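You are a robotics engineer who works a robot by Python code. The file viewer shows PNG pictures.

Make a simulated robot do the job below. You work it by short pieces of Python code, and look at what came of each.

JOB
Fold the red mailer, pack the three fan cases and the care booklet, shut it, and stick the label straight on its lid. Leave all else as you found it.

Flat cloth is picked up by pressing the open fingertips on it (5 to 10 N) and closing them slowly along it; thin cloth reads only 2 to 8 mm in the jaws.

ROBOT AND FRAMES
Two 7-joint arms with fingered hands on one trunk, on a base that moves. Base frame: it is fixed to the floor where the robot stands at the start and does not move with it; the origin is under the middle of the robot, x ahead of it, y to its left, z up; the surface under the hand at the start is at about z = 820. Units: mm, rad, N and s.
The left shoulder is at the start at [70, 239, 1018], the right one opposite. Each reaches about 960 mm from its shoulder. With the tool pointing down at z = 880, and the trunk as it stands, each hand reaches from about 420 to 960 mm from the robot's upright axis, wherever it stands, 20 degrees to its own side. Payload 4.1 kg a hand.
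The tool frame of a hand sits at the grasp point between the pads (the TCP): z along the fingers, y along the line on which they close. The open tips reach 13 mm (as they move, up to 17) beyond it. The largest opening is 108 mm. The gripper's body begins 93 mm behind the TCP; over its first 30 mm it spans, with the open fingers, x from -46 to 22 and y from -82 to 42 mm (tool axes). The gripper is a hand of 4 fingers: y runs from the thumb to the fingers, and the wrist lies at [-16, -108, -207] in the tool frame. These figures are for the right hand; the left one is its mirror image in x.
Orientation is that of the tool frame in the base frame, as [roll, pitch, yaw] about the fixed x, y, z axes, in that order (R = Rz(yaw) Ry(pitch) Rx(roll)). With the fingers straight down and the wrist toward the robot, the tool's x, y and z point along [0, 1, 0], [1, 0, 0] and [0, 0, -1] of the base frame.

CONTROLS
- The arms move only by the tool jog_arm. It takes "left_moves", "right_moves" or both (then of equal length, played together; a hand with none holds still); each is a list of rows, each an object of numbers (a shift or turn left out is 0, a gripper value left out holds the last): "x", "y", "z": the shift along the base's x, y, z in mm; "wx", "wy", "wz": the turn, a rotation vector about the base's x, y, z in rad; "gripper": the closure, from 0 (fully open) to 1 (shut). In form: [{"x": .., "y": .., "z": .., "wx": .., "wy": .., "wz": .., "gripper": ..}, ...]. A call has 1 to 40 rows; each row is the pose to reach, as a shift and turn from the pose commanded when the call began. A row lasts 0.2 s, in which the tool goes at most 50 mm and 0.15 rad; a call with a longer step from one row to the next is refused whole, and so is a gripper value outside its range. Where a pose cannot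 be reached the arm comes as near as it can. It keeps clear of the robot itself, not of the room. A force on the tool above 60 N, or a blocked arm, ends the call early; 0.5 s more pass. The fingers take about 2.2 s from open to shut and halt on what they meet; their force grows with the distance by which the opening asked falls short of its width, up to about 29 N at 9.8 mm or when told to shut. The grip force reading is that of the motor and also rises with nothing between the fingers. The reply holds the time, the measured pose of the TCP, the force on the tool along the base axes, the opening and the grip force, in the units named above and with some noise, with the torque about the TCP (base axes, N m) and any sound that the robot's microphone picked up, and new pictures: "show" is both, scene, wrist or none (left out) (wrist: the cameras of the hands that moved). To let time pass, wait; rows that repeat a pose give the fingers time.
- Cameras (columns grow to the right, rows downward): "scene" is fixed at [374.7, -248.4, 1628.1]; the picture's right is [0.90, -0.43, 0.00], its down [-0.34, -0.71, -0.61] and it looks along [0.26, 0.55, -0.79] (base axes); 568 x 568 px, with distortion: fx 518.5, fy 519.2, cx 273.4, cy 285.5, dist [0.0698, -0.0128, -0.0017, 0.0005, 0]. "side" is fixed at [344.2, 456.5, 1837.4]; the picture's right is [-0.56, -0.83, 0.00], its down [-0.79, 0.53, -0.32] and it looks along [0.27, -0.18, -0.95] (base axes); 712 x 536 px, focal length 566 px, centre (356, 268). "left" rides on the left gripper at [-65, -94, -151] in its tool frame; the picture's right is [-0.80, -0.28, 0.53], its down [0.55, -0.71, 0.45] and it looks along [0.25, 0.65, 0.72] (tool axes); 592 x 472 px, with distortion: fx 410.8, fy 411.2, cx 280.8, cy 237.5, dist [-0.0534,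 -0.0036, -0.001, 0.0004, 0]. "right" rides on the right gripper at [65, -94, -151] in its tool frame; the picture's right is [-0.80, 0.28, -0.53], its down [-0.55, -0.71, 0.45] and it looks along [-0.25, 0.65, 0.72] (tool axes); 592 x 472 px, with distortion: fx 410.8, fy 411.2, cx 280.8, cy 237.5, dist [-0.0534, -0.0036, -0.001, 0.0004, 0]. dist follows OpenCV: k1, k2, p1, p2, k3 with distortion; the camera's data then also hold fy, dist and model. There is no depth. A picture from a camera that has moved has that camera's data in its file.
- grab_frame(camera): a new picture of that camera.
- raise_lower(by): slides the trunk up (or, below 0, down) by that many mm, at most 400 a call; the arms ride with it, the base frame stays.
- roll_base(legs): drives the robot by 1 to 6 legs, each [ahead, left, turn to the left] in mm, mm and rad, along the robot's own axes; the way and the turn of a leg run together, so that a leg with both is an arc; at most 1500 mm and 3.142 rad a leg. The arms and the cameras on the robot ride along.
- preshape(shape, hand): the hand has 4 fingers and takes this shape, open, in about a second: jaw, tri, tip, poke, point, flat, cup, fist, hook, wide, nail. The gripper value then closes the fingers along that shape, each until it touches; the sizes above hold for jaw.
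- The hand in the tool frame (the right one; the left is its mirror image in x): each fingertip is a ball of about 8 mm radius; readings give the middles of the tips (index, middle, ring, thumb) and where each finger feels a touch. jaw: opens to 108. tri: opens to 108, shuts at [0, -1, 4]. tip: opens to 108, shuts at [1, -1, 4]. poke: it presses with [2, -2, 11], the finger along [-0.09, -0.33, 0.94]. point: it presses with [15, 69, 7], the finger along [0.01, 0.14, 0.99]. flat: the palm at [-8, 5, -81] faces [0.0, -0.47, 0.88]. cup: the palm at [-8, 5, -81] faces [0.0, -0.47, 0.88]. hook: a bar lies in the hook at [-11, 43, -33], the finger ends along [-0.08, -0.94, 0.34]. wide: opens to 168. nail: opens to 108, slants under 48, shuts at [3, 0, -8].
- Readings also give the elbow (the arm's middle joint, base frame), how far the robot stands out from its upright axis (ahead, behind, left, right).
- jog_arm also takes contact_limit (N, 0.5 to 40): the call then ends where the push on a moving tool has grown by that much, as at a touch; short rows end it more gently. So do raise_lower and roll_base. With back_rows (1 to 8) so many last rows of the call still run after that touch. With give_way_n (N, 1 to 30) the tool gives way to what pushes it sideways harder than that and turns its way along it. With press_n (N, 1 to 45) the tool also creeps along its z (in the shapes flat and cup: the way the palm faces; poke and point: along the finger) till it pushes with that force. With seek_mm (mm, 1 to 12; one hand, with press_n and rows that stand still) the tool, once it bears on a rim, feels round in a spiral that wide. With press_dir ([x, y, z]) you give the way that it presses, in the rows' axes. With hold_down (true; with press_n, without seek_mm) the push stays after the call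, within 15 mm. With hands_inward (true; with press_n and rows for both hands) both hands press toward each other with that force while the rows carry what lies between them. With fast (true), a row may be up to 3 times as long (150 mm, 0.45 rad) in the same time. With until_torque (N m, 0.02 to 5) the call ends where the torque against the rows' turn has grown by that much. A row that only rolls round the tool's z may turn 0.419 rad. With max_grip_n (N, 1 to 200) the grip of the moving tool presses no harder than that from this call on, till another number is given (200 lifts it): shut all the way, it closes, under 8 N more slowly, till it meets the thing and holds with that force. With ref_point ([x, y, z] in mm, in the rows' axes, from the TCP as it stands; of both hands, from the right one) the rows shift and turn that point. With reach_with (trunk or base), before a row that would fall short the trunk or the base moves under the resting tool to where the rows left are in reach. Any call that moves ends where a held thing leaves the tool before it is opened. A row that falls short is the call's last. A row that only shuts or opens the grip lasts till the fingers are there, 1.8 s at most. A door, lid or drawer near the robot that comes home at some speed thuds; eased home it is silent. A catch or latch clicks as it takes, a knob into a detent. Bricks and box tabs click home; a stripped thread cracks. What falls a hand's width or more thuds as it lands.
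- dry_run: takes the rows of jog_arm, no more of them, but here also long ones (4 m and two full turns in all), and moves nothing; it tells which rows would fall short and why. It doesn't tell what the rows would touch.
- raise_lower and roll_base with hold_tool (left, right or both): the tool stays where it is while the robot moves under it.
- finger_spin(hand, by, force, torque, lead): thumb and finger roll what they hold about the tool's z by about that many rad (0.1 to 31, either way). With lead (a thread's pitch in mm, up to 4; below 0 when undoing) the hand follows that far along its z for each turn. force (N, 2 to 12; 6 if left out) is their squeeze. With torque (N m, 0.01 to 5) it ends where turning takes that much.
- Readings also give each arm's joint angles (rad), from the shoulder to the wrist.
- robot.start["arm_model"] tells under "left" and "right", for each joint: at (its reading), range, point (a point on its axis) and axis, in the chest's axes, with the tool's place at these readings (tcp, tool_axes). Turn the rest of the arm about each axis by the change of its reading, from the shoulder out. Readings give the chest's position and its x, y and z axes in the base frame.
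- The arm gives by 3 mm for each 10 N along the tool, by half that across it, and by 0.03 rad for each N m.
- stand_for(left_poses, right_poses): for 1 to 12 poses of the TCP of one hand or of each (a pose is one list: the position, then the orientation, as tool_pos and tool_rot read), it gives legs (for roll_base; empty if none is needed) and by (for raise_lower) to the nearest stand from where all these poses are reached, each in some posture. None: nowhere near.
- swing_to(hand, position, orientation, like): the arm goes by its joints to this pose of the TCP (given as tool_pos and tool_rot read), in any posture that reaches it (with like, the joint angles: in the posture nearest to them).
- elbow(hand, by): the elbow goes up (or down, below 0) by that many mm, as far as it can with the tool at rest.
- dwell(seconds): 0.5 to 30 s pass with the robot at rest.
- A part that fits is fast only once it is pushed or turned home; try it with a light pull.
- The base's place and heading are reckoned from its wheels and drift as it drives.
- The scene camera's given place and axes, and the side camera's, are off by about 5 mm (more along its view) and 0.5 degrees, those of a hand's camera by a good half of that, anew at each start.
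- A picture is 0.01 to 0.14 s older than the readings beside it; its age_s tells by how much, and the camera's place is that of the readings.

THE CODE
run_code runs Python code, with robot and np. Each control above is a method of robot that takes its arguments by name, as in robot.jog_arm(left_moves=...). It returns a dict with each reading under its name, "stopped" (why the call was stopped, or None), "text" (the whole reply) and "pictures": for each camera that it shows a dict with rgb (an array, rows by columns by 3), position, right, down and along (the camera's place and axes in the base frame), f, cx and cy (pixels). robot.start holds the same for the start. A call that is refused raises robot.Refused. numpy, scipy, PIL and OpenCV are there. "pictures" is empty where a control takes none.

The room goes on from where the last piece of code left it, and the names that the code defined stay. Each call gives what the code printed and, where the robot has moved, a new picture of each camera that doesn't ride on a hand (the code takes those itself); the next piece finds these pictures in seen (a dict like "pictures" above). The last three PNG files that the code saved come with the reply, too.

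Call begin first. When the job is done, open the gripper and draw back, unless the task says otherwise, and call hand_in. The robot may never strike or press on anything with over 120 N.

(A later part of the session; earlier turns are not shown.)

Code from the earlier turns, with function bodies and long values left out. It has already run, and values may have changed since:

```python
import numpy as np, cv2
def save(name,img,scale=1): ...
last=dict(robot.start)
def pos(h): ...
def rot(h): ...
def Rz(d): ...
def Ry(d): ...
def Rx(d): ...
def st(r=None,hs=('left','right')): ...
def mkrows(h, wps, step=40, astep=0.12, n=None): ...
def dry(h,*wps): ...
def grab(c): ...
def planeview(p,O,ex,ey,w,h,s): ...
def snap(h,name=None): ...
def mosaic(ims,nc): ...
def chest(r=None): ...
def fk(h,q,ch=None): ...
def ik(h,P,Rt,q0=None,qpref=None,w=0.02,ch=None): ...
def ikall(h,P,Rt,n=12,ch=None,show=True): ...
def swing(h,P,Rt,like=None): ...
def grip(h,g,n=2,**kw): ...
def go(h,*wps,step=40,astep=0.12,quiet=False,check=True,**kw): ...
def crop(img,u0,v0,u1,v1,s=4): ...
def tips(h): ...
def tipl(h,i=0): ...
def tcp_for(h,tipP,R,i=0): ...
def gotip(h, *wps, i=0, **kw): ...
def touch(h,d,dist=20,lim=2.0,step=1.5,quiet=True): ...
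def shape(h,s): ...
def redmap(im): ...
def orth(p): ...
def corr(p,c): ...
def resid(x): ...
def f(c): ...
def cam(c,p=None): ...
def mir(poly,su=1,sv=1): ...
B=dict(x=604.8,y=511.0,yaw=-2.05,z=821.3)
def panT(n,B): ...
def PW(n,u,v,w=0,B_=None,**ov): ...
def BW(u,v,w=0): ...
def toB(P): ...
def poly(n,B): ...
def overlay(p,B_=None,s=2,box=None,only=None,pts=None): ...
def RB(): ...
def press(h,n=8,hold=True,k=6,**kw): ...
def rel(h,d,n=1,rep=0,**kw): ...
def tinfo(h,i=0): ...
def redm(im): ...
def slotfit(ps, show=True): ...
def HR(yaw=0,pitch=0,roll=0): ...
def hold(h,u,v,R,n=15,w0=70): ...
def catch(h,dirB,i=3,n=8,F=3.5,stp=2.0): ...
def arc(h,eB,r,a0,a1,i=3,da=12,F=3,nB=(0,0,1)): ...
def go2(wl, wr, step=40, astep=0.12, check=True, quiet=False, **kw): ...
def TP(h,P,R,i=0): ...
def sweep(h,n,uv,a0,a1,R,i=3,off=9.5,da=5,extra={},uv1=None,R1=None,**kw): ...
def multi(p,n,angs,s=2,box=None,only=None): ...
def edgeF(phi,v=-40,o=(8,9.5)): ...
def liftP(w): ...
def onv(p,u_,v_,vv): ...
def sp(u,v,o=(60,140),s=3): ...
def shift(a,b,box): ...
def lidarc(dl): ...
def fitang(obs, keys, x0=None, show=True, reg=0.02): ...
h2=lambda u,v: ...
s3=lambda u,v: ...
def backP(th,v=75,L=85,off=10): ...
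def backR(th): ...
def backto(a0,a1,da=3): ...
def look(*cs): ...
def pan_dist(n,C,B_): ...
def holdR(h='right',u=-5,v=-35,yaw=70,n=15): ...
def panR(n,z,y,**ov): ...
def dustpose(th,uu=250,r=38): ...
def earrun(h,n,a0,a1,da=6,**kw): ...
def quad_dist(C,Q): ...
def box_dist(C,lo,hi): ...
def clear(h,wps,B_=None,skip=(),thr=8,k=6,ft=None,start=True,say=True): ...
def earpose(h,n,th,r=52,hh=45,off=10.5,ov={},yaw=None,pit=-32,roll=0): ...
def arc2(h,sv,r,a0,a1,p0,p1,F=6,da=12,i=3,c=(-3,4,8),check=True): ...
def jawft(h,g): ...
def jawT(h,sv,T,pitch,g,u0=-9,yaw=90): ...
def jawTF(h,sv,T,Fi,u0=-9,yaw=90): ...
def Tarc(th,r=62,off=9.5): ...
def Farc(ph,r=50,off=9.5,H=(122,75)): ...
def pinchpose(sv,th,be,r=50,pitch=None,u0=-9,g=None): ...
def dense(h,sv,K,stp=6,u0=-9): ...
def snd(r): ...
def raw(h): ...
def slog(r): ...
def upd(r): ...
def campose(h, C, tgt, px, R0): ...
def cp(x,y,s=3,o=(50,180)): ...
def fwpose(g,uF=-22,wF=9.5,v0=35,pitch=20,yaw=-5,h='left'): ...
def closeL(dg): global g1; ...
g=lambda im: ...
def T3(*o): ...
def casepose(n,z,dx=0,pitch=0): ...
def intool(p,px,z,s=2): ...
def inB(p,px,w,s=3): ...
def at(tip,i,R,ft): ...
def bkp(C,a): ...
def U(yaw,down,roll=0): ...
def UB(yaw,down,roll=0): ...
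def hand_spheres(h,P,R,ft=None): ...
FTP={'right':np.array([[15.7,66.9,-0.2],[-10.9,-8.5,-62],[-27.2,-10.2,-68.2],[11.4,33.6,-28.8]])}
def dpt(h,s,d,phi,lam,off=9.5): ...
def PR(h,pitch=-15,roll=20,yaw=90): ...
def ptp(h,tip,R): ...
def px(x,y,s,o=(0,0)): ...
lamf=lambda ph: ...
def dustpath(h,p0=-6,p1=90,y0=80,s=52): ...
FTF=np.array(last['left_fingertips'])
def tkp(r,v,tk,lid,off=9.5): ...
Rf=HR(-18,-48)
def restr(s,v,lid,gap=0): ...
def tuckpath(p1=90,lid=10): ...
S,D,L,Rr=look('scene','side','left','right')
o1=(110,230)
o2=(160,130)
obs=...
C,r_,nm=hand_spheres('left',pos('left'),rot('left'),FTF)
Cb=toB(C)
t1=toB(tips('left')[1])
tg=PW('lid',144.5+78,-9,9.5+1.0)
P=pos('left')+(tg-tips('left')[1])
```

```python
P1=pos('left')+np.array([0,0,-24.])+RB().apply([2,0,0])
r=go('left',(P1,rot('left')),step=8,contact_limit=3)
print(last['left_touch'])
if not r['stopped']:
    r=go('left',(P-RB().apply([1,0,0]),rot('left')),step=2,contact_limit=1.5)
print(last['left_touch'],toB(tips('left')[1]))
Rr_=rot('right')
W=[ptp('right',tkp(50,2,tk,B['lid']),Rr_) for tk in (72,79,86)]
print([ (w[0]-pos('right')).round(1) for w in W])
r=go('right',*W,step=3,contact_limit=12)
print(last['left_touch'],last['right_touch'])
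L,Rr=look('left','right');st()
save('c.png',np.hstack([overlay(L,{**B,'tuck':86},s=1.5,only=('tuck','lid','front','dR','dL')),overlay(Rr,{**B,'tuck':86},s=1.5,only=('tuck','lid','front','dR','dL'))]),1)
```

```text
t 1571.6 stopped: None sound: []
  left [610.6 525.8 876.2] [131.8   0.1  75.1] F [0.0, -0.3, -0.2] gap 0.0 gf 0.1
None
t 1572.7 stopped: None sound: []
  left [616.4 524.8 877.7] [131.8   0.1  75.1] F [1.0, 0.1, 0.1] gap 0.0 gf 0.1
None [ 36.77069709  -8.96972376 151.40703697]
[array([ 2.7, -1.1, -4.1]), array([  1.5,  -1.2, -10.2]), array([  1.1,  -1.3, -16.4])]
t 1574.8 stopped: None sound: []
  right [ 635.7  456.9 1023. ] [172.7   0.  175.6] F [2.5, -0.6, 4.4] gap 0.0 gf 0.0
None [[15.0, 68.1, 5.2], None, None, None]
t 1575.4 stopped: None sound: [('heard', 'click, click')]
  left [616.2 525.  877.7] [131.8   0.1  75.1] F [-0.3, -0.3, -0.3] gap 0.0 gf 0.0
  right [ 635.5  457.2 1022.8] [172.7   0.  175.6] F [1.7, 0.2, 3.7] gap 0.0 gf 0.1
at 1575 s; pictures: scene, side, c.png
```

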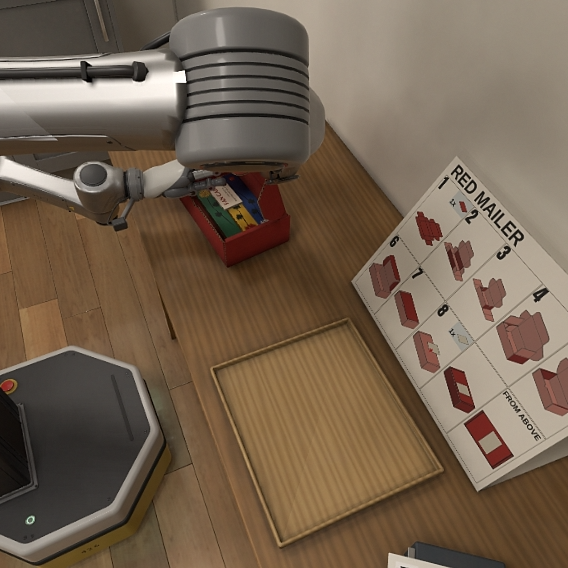

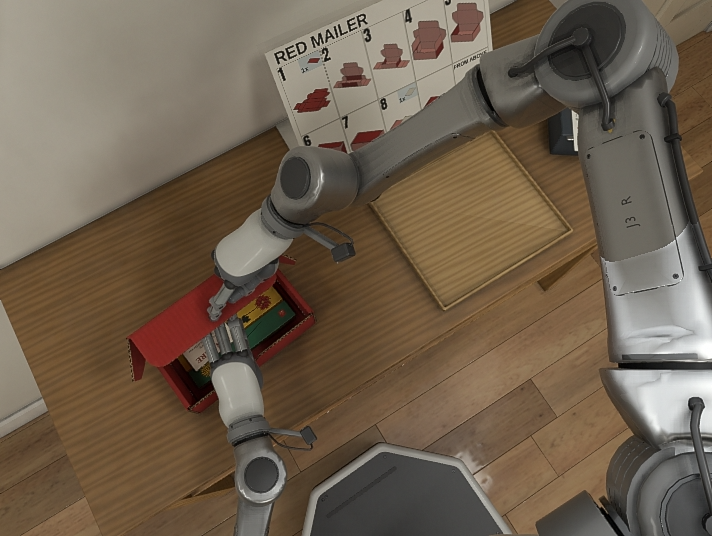

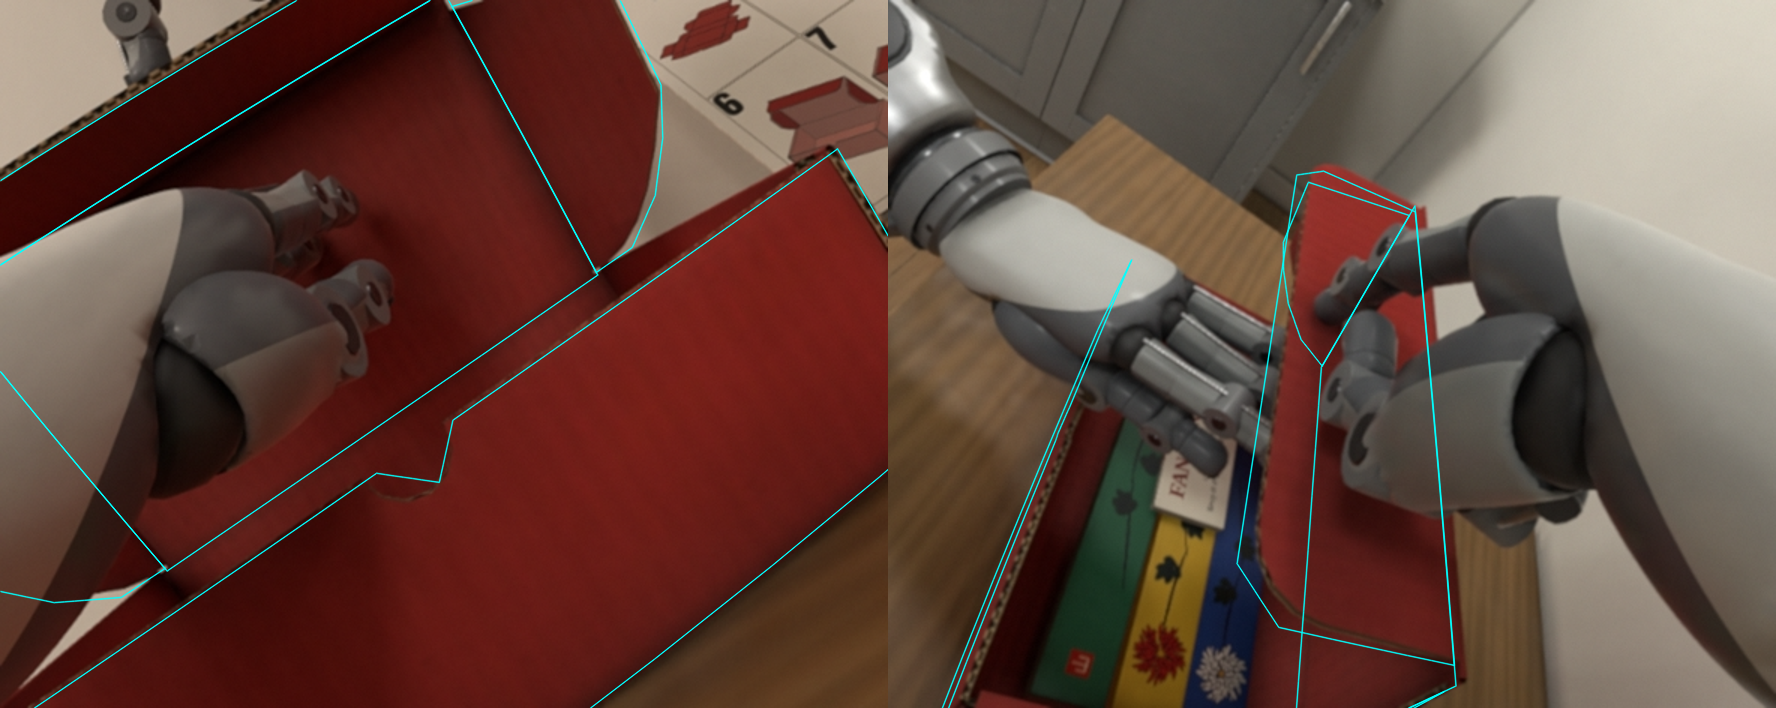

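```python
last.pop('heard',None)
p0=pos('right')
r=go('right',(p0+RB().apply([0.5,0,-5]),None),(p0+RB().apply([2,0,-11]),None),step=3,contact_limit=10)
print(last['left_touch'],last['right_touch'])
L,Rr=look('left','right');st()
save('c.png',np.hstack([overlay(L,{**B,'tuck':96},s=1.5,only=('tuck','lid','front','dR','dL')),overlay(Rr,{**B,'tuck':96},s=1.5,only=('tuck','lid','front','dR','dL'))]),1)
W=[ptp('right',tkp(50,2,tk,B['lid'],off=9.5+o),Rr_) for tk,o in ((85,0),(70,0),(55,3),(50,20),(50,45))]
r=go('right',*W,step=8)
L,Rr,D=look('left','right','side');st()
save('b.png',np.hstack([overlay(L,{**B,'tuck':60},s=1.5,only=('tuck','lid','front','dR','dL')),overlay(Rr,{**B,'tuck':60},s=1.5,only=('tuck','lid','front','dR','dL'))]),1)
```

```text
t 1576.9 stopped: None sound: []
  right [ 633.4  458.1 1011.5] [172.7   0.1 175.8] F [1.2, 1.1, 4.2] gap 0.0 gf 0.1
None [[13.4, 70.6, 6.1], None, None, None]
t 1577.5 stopped: None sound: []
  left [616.1 525.  877.8] [131.8   0.1  75.1] F [-0.2, 0.8, 0.6] gap 0.0 gf 0.0
  right [ 633.5  458.6 1011.4] [172.8   0.1 175.8] F [0.4, 1.2, 4.1] gap 0.0 gf 0.1
t 1581.4 stopped: None sound: []
  right [ 664.   461.7 1090. ] [173.3   0.1 175.9] F [-0.7, 0.4, 0.4] gap 0.0 gf 0.1
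t 1582.0 stopped: None sound: []
  left [616.2 524.9 877.7] [131.8   0.1  75.1] F [-0.7, 0.2, -0.2] gap 0.0 gf 0.1
  right [ 664.   461.7 1090.1] [173.3   0.1 175.9] F [0.6, -0.4, -0.6] gap 0.0 gf 0.1
at 1582 s; pictures: scene, side, c.png, b.png
```

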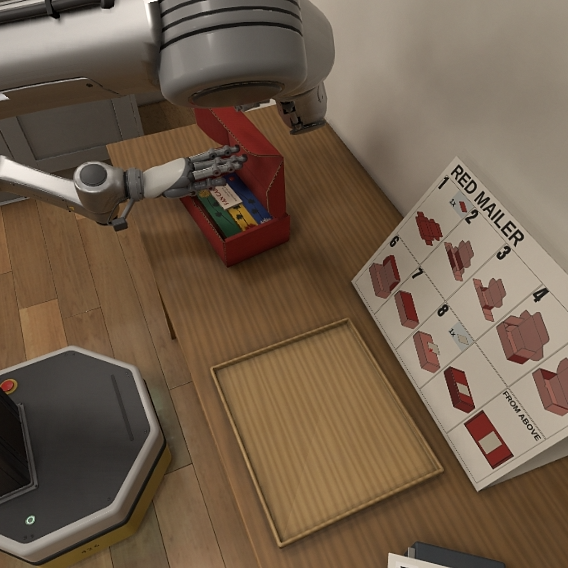

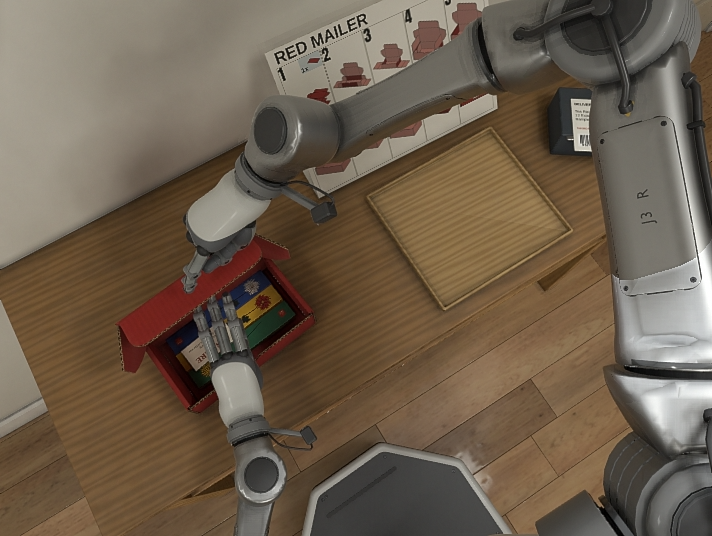

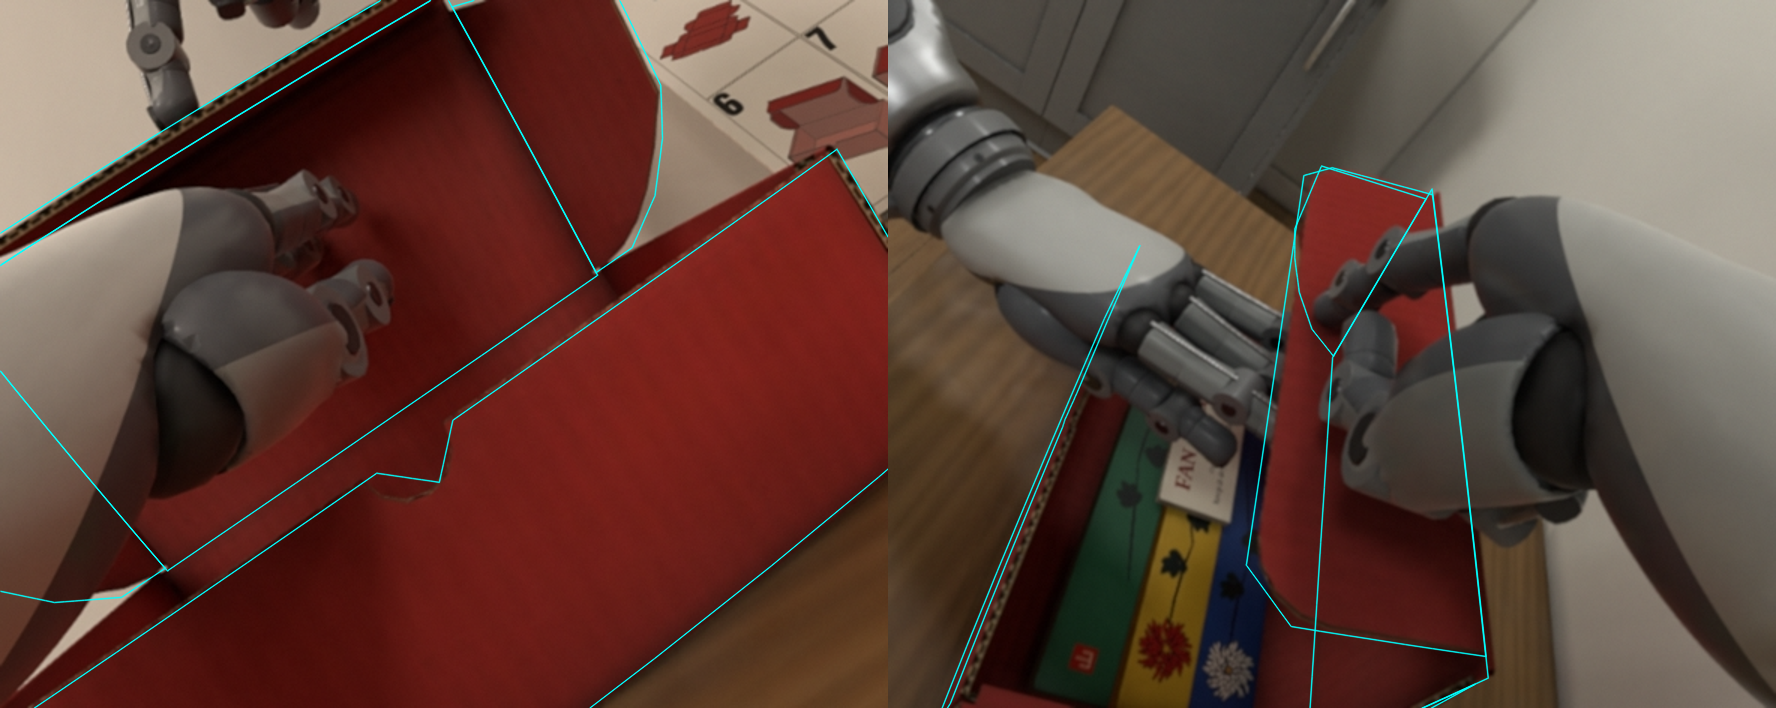

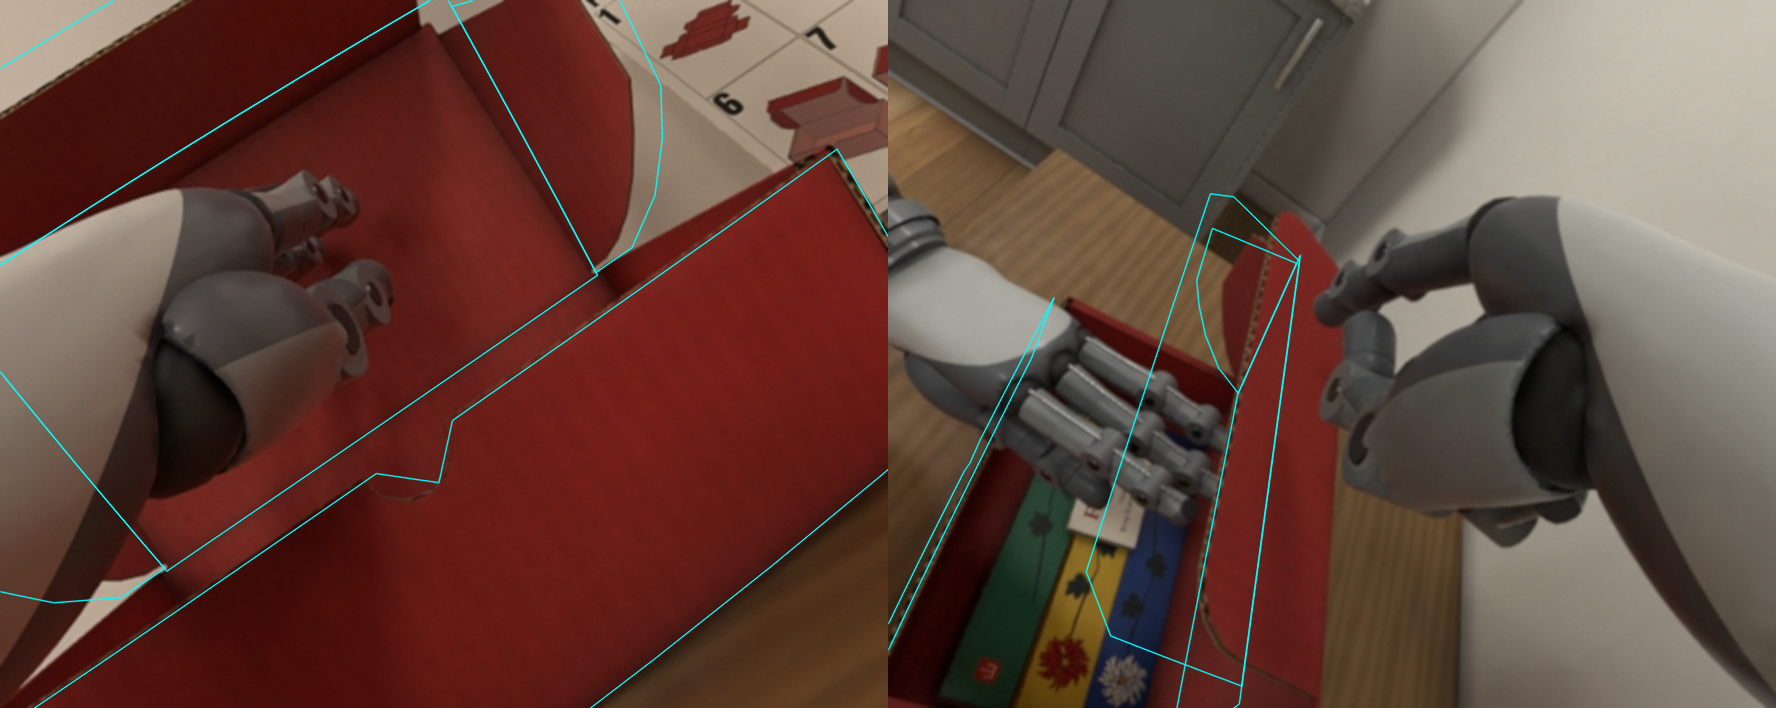

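```python
B['lid']=2;B['back']=91;B['tuck']=58
PL=pos('left')+RB().apply([-70,0,10]);PL2=pos('left')+RB().apply([-150,20,70])
clear('left',[(PL,None),(PL2,None)],ft=FTF)
r=go('left',(PL,None),(PL2,None),step=25,contact_limit=None) if False else go('left',(PL,None),(PL2,None),step=25)
PRr=pos('right')+RB().apply([0,0,30]);PR2=pos('right')+RB().apply([-40,-170,30])
clear('right',[(PRr,None),(PR2,None)],ft=FTP['right'])
r=go('right',(PRr,None),(PR2,None),step=30)
S,D,L,Rr=look('scene','side','left','right')
save('a.png',crop(D['rgb'],100,220,340,430,4),1)
save('b.png',crop(S['rgb'],150,90,320,280,5),1)
save('c.png',np.hstack([L['rgb'],Rr['rgb']]),1.5)
```

```text
clear left {}
t 1584.1 stopped: None sound: []
  left [464.8 530.6 949. ] [131.9   0.   75.2] F [-0.3, 0.2, -0.8] gap 0.0 gf 0.1
clear right {}
t 1586.0 stopped: None sound: []
  right [ 641.2  287.6 1119.3] [173.3   0.1 176. ] F [0.6, 0.5, 0.2] gap 0.0 gf 0.1
at 1587 s; pictures: scene, side, a.png, b.png, c.png
```

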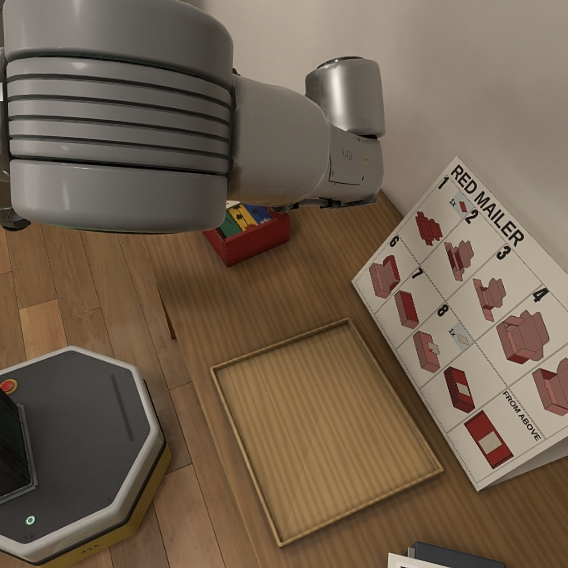

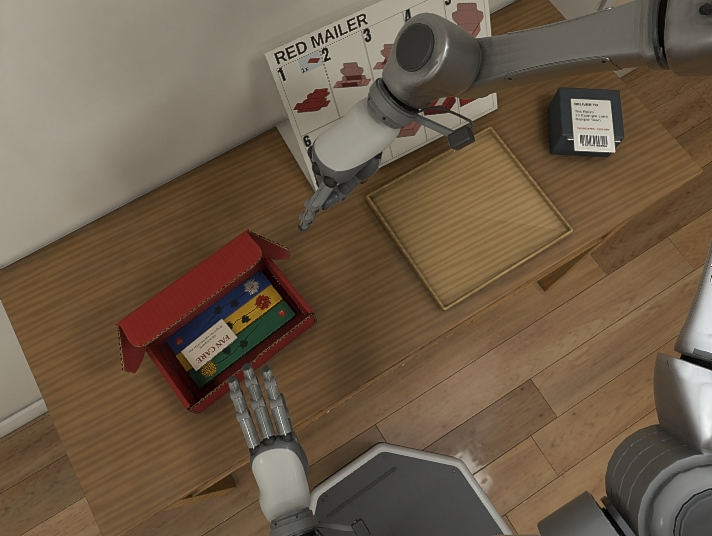

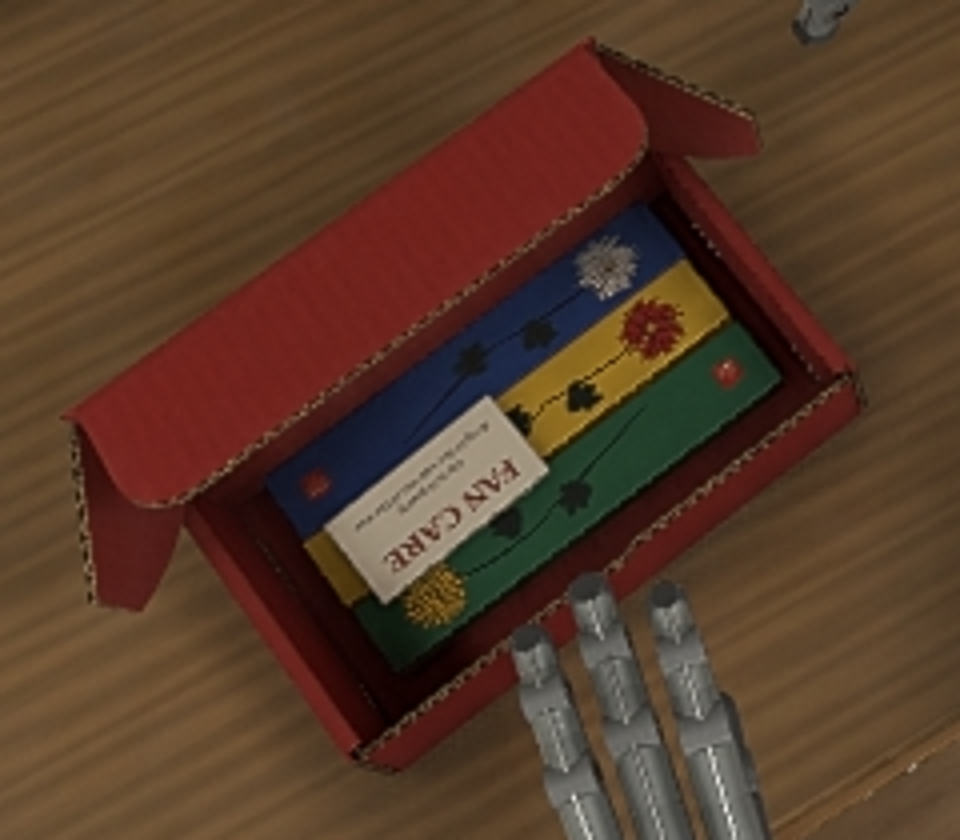

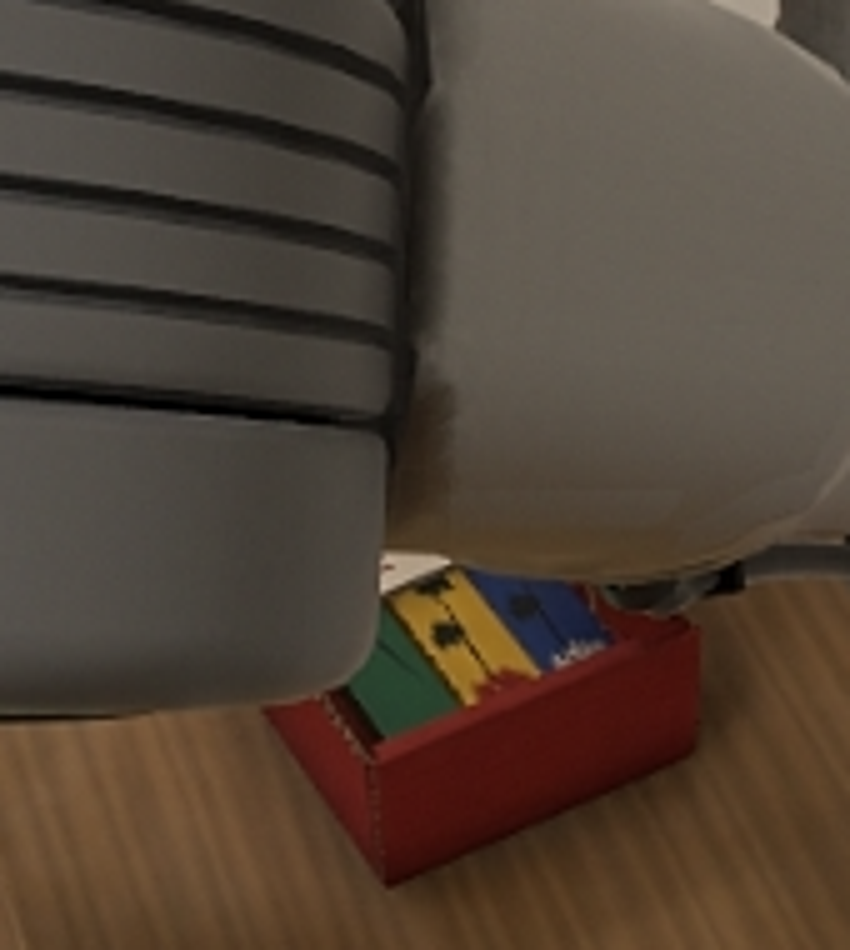

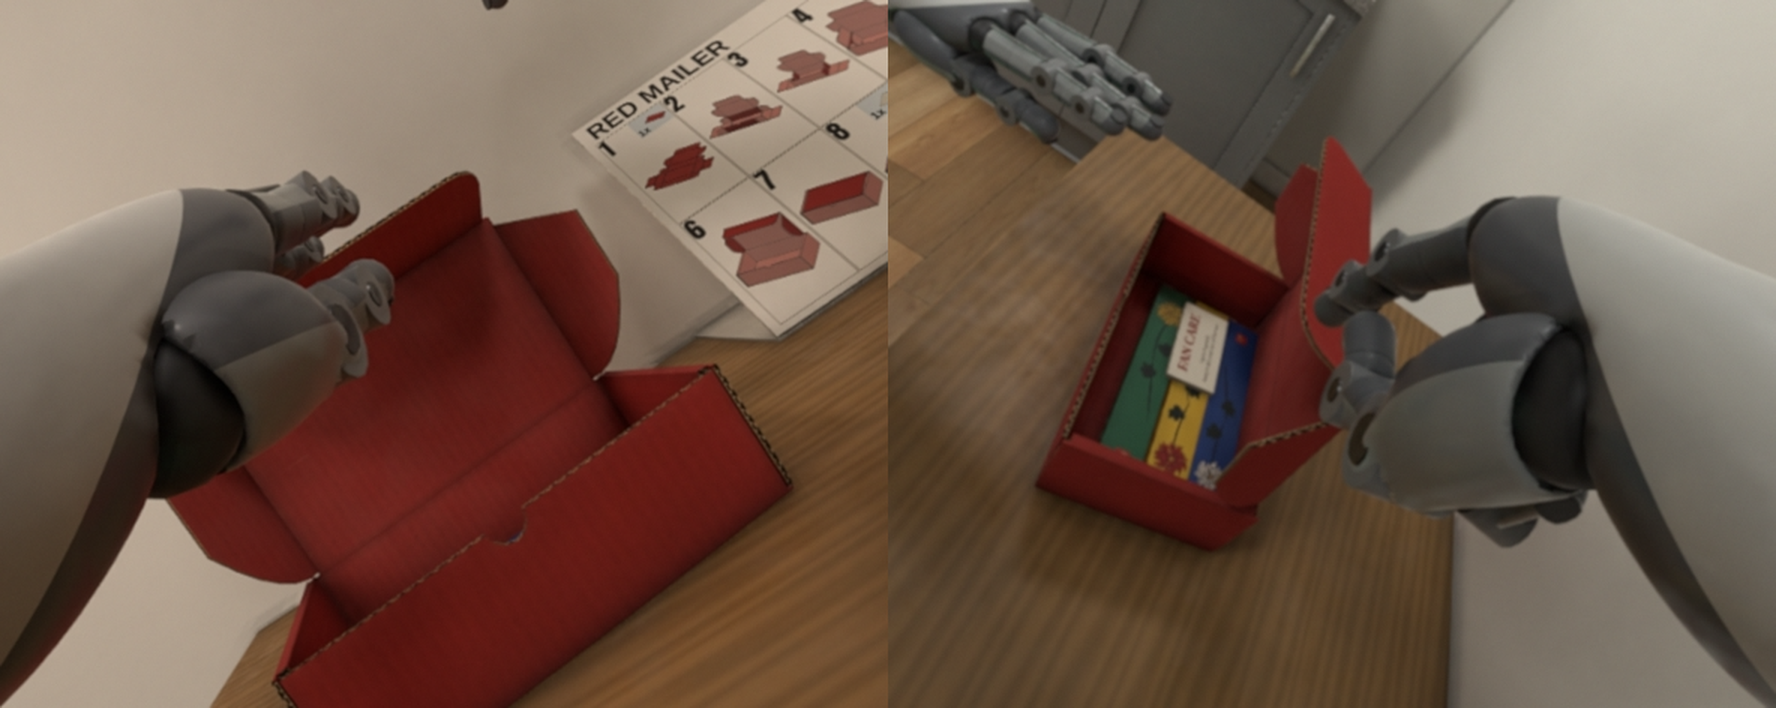

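```python
q=lambda x,y:px(x,y,1.5); qr=lambda x,y:px(x-888,y,1.5)
obs=[(L,'front',-144.5,-125.5,q(716,366)),(L,'front',-71.5,-125.5,q(792,486)),(L,'front',-144.5,125.5,q(277,681)),(L,'lid',144.5,-117.5,q(595,378)),(L,'lid',144.5,117.5,q(316,575)),
(L,'lid',284.5,-117.5,q(487,217)),(L,'dR',255,-181,q(578,210)),(L,'dR',208,-181,q(619,276)),(L,'dL',208,181,q(210,560)),(L,'dL',255,181,q(167,498)),(L,'tuck',351.5,-98,q(455,174)),
(Rr,'floor',-72.5,-127.5,qr(1037,484)),(Rr,'floor',72.5,-127.5,qr(1215,550)),(Rr,'sR',-72.5,-201.5,qr(1066,438)),(Rr,'sR',72.5,-201.5,qr(1255,512)),(Rr,'front',-144.5,125.5,qr(1165,213)),
(Rr,'lid',284.5,117.5,qr(1370,188)),(Rr,'dL',255,181,qr(1308,166)),(Rr,'dL',208,181,qr(1276,205)),(Rr,'dR',255,-181,qr(1243,447)),(Rr,'dR',208,-181,qr(1217,490)),(Rr,'tuck',351.5,98,qr(1326,143))]
B['front']=90
fitang(obs,['x','y','yaw','back','lid','tuck','dL','dR','front'])
save('a.png',overlay(D,s=4,box=(100,220,340,430)),1)
save('c.png',np.hstack([overlay(L,s=1.5),overlay(Rr,s=1.5)]),1)
```

```text
{'x': 644.21, 'y': 527.82, 'yaw': 4.78, 'back': 89.03, 'lid': 7.03, 'tuck': 62.03, 'dL': 57.06, 'dR': 56.83, 'front': 86.68} [3.3 4.2 4.5 4.6 0.7 0.2 1.2 3.3 3.9 1.  1.2 0.7 1.  2.  0.3 0.2 0.  1.6 2.7 2.6 1.4 0.7 1.5 0.2 2.4 0.7 0.6 0.2 2.1 4.1 2.8 0.1 0.  0.6 3.9 0.4 1.9 0.4 2.6
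 2.1 1.  2.  0.4 4.8]
at 1587 s; pictures: a.png, c.png
```

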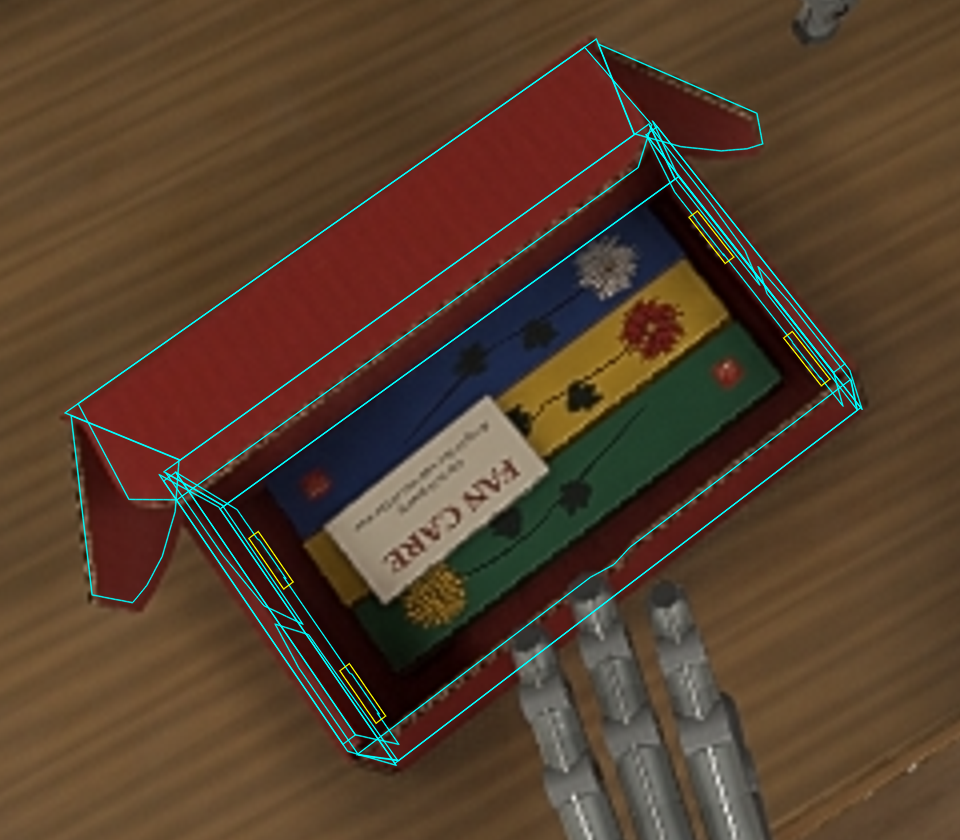

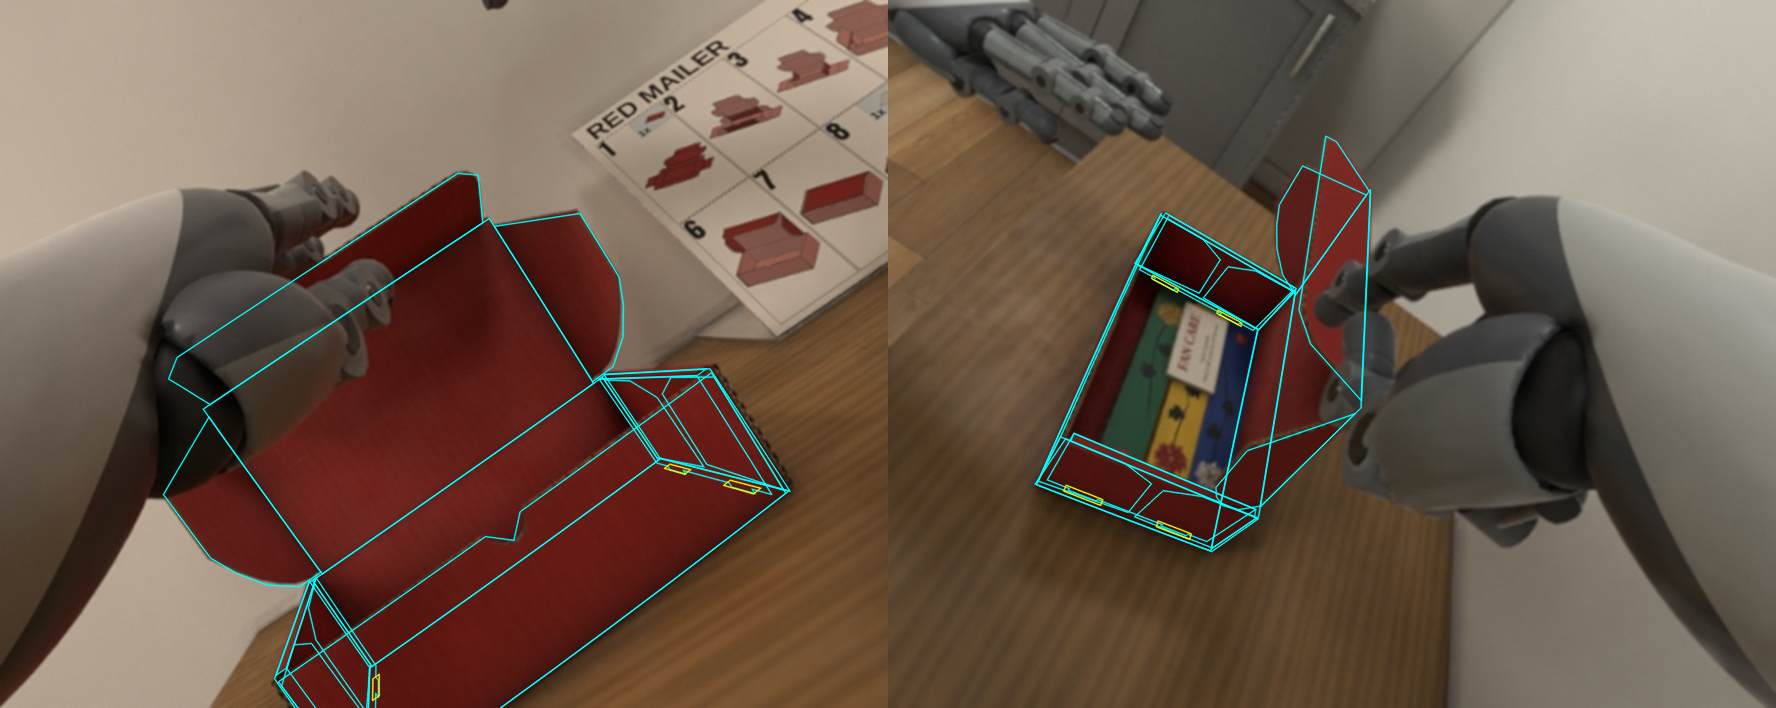

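```python
for k in ('SL','SOUNDS','sounds','SLOG'):
    if k in globals(): print(k,globals()[k])
save('a.png',g(crop(D['rgb'],140,240,330,420,5)),1)
save('c.png',g(crop(Rr['rgb'],80,120,340,380,4)),1)
```

```text
at 1587 s; pictures: a.png, c.png
```

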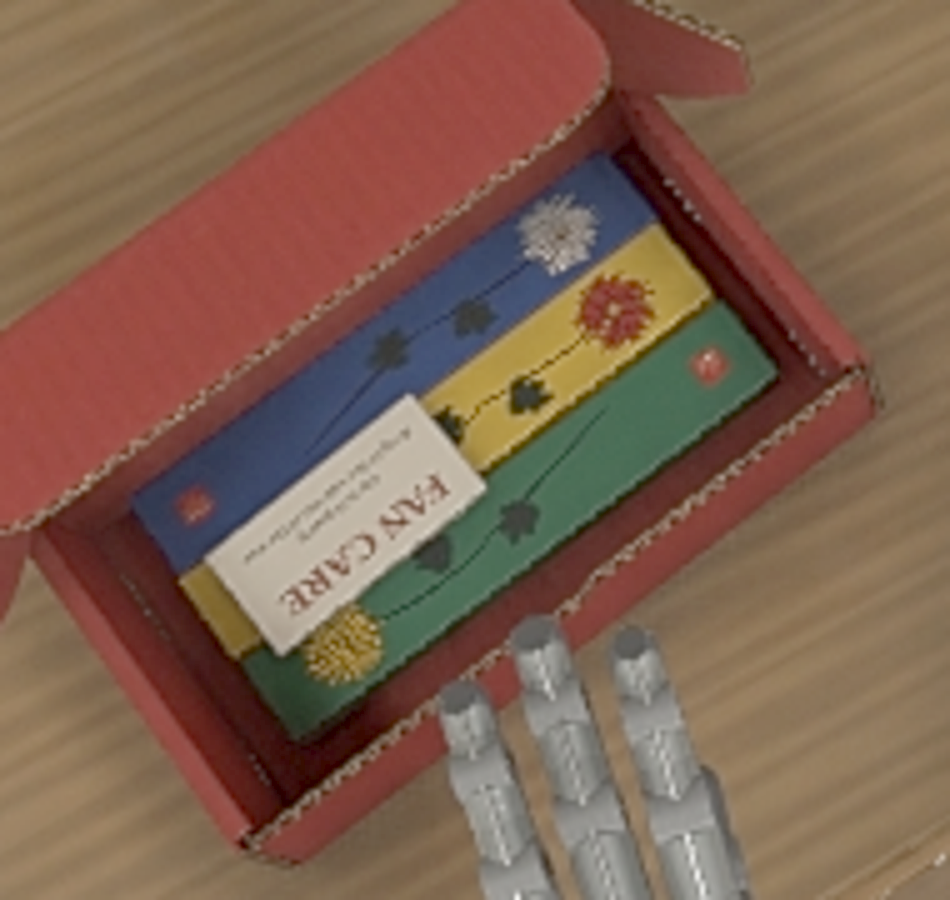

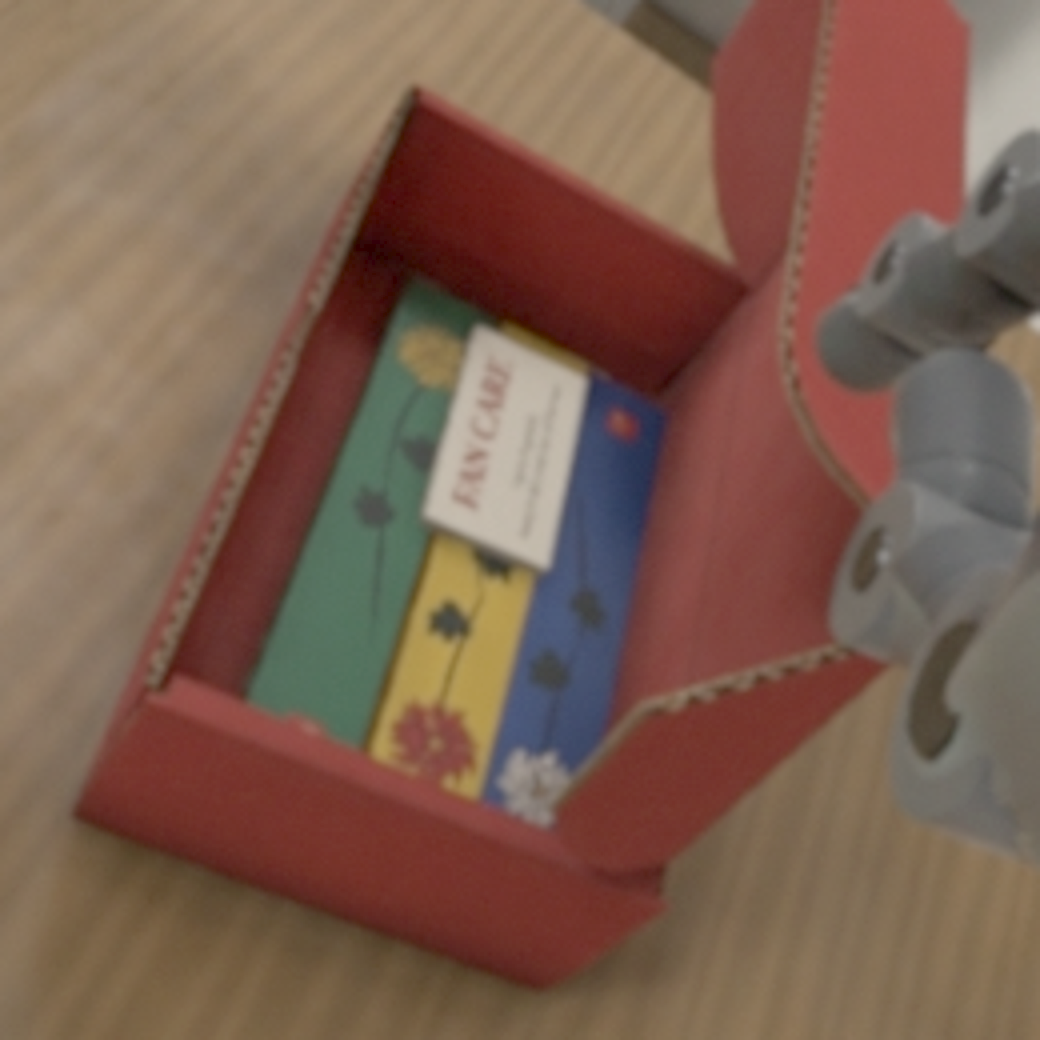

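```python
print({k:np.round(last[k],2) for k in last if 'joint' in k or 'elbow' in k or 'chest' in k})
Rc={h:PR(h,-20,3,88) for h in('left','right')}
def cpt(h,phi,lam=0,s=98,d=38,off=9.5): return ptp(h,dpt(h,s,d,phi,lam,off),Rc[h])
for h in('left','right'):
    for phi,lam in((45,0),(57,0),(75,0),(98,0),(98,20),(98,40),(98,54)):
        Bq={**B,'lid':B['lid']+lam,'dL':max(phi,57),'dR':max(phi,57)}
        P,R=cpt(h,phi,lam)
        print(h,phi,lam,toB(dpt(h,98,38,phi,lam)).round(0),P.round(0),clear(h,[(P,R)],Bq,ft=FTP[h],start=False,skip=('other',),say=False))
```

```text
{'left_joint angles': array([-0.42,  0.3 , -0.82,  2.03, -1.57, -0.48,  1.52]), 'left_elbow': array([  4.2, 825.5, 991.4]), 'right_joint angles': array([ 1.74,  1.28, -2.19,  1.78, -0.22,  0.65,  1.44]), 'right_elbow': array([ 400.9,  -14.5, 1470.5]), 'chest position': array([  81.8,  499.3, 1336.2]), 'chest axes': array([[ 1., -0., -0.],
       [ 0.,  1.,  0.],
       [ 0., -0.,  1.]]), "right joints allow a turn about the tool's z of": array([ 3.84, -5.24]), "left joints allow a turn about the tool's z of": array([ 4.01, -0.7 ])}
left 45 0 [ 42. 151. 168.] [681. 747. 965.] {'dL': (7.7, 'tip0', 1.0)}
left 57 0 [ 36. 146. 168.] [675. 742. 965.] {'dL': (-0.0, 'tip0', 1.0)}
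left 75 0 [ 28. 137. 167.] [668. 732. 964.] {'dL': (-0.0, 'tip0', 1.0)}
left 98 0 [ 24. 122. 166.] [665. 716. 963.] {'dL': (-0.0, 'tip0', 1.0)}
left 98 20 [ -5. 122. 144.] [636. 714. 941.] {'dL': (-0.0, 'tip0', 1.0)}
left 98 40 [-25. 122. 113.] [617. 712. 910.] {'lid': (3.6, 'f0', 0.0), 'dL': (0.0, 'tip0', 0.0)}
left 98 54 [-32. 122.  88.] [610. 712. 885.] {'lid': (2.5, 'f0', 1.0), 'dL': (0.0, 'tip0', 0.0), 'sL': (5.8, 'tip0', 0.0), 'rL': (4.6, 'tip0', 0.0), 'iL': (4.6, 'tip0', 0.0)}
right 45 0 [  42. -151.  168.] [717. 318. 965.] {'dR': (7.7, 'tip0', 1.0)}
right 57 0 [  36. -146.  168.] [710. 322. 965.] {'dR': (0.0, 'tip0', 0.0)}
right 75 0 [  28. -137.  167.] [702. 331. 964.] {'dR': (0.0, 'tip0', 0.0)}
right 98 0 [  24. -122.  166.] [696. 346. 963.] {'dR': (0.0, 'tip0', 0.0)}
right 98 20 [  -5. -122.  144.] [667. 343. 941.] {'dR': (-0.0, 'tip0', 1.0)}
right 98 40 [ -25. -122.  113.] [648. 342. 910.] {'lid': (3.2, 'f0', 0.0), 'dR': (0.0, 'tip0', 0.0)}
right 98 54 [ -32. -122.   88.] [641. 341. 885.] {'lid': (2.1, 'f0', 1.0), 'dR': (-0.0, 'tip0', 1.0), 'sR': (5.8, 'tip0', 0.0), 'rR': (4.6, 'tip0', 0.0), 'iR': (4.6, 'tip0', 0.0)}
at 1587 s; pictures: none, as the robot has not moved
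```

```python
Rc={h:PR(h,-26,3,88) for h in('left','right')}
for h in('left','right'):
    for phi,lam in((45,0),(98,0),(98,40),(98,54)):
        Bq={**B,'lid':B['lid']+lam,'dL':max(phi,57),'dR':max(phi,57)}
        P,R=cpt(h,phi,lam)
        print(h,phi,lam,P.round(0),clear(h,[(P,R)],Bq,ft=FTP[h],start=False,skip=('other',),say=False,thr=15))
PA={h:(cpt(h,45)[0]+RB().apply([0,(1 if h=='left' else -1)*30,25]),Rc[h]) for h in Rc}
Lmid=(np.array([500,740,1020.]),HR(-55,-35,0))
clear('left',[Lmid,PA['left'],cpt('left',45)],ft=FTP['left'])
clear('right',[PA['right'],cpt('right',45)],ft=FTP['right'])
dry('left',Lmid,PA['left'],cpt('left',45),cpt('left',98),cpt('left',98,25),cpt('left',98,54))
dry('right',PA['right'],cpt('right',45),cpt('right',98),cpt('right',98,25),cpt('right',98,54))
```

```text
left 45 0 [681. 744. 959.] {'dL': (7.7, 'tip0', 1.0)}
left 98 0 [665. 713. 957.] {'dL': (-0.0, 'tip0', 1.0)}
left 98 40 [617. 709. 903.] {'lid': (8.0, 'f0', 1.0), 'dL': (0.0, 'tip0', 0.0)}
left 98 54 [610. 709. 879.] {'lid': (6.9, 'f0', 1.0), 'efL': (8.1, 'tip0', 0.0), 'dL': (0.0, 'tip0', 0.0), 'sL': (5.8, 'tip0', 0.0), 'rL': (4.6, 'tip0', 0.0), 'iL': (4.6, 'tip0', 0.0)}
right 45 0 [717. 321. 959.] {'dR': (7.7, 'tip0', 1.0)}
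right 98 0 [696. 349. 957.] {'dR': (0.0, 'tip0', 0.0)}
right 98 40 [647. 345. 903.] {'lid': (7.6, 'f0', 1.0), 'dR': (0.0, 'tip0', 0.0)}
right 98 54 [641. 344. 879.] {'lid': (6.4, 'f0', 0.0), 'efR': (8.1, 'tip0', 0.0), 'dR': (-0.0, 'tip0', 1.0), 'sR': (5.8, 'tip0', 0.0), 'rR': (4.6, 'tip0', 0.0), 'iR': (4.6, 'tip0', 0.0)}
clear left {'dL': (7.7, 'tip0', 3.0)}
clear right {'dR': (7.6, 'tip0', 2.0)}
every row is in reach
left fingertips at the last pose, as now bent (base frame): [[608.0, 627.0, 946.0], [634.0, 618.0, 939.0], [656.0, 630.0, 944.0], [602.0, 674.0, 928.0]]
every row is in reach
right fingertips at the last pose, as now bent (base frame): [[624.0, 404.0, 910.0], [658.0, 311.0, 930.0], [674.0, 307.0, 935.0], [632.0, 361.0, 921.0]]
at 1587 s; pictures: scene, side
```

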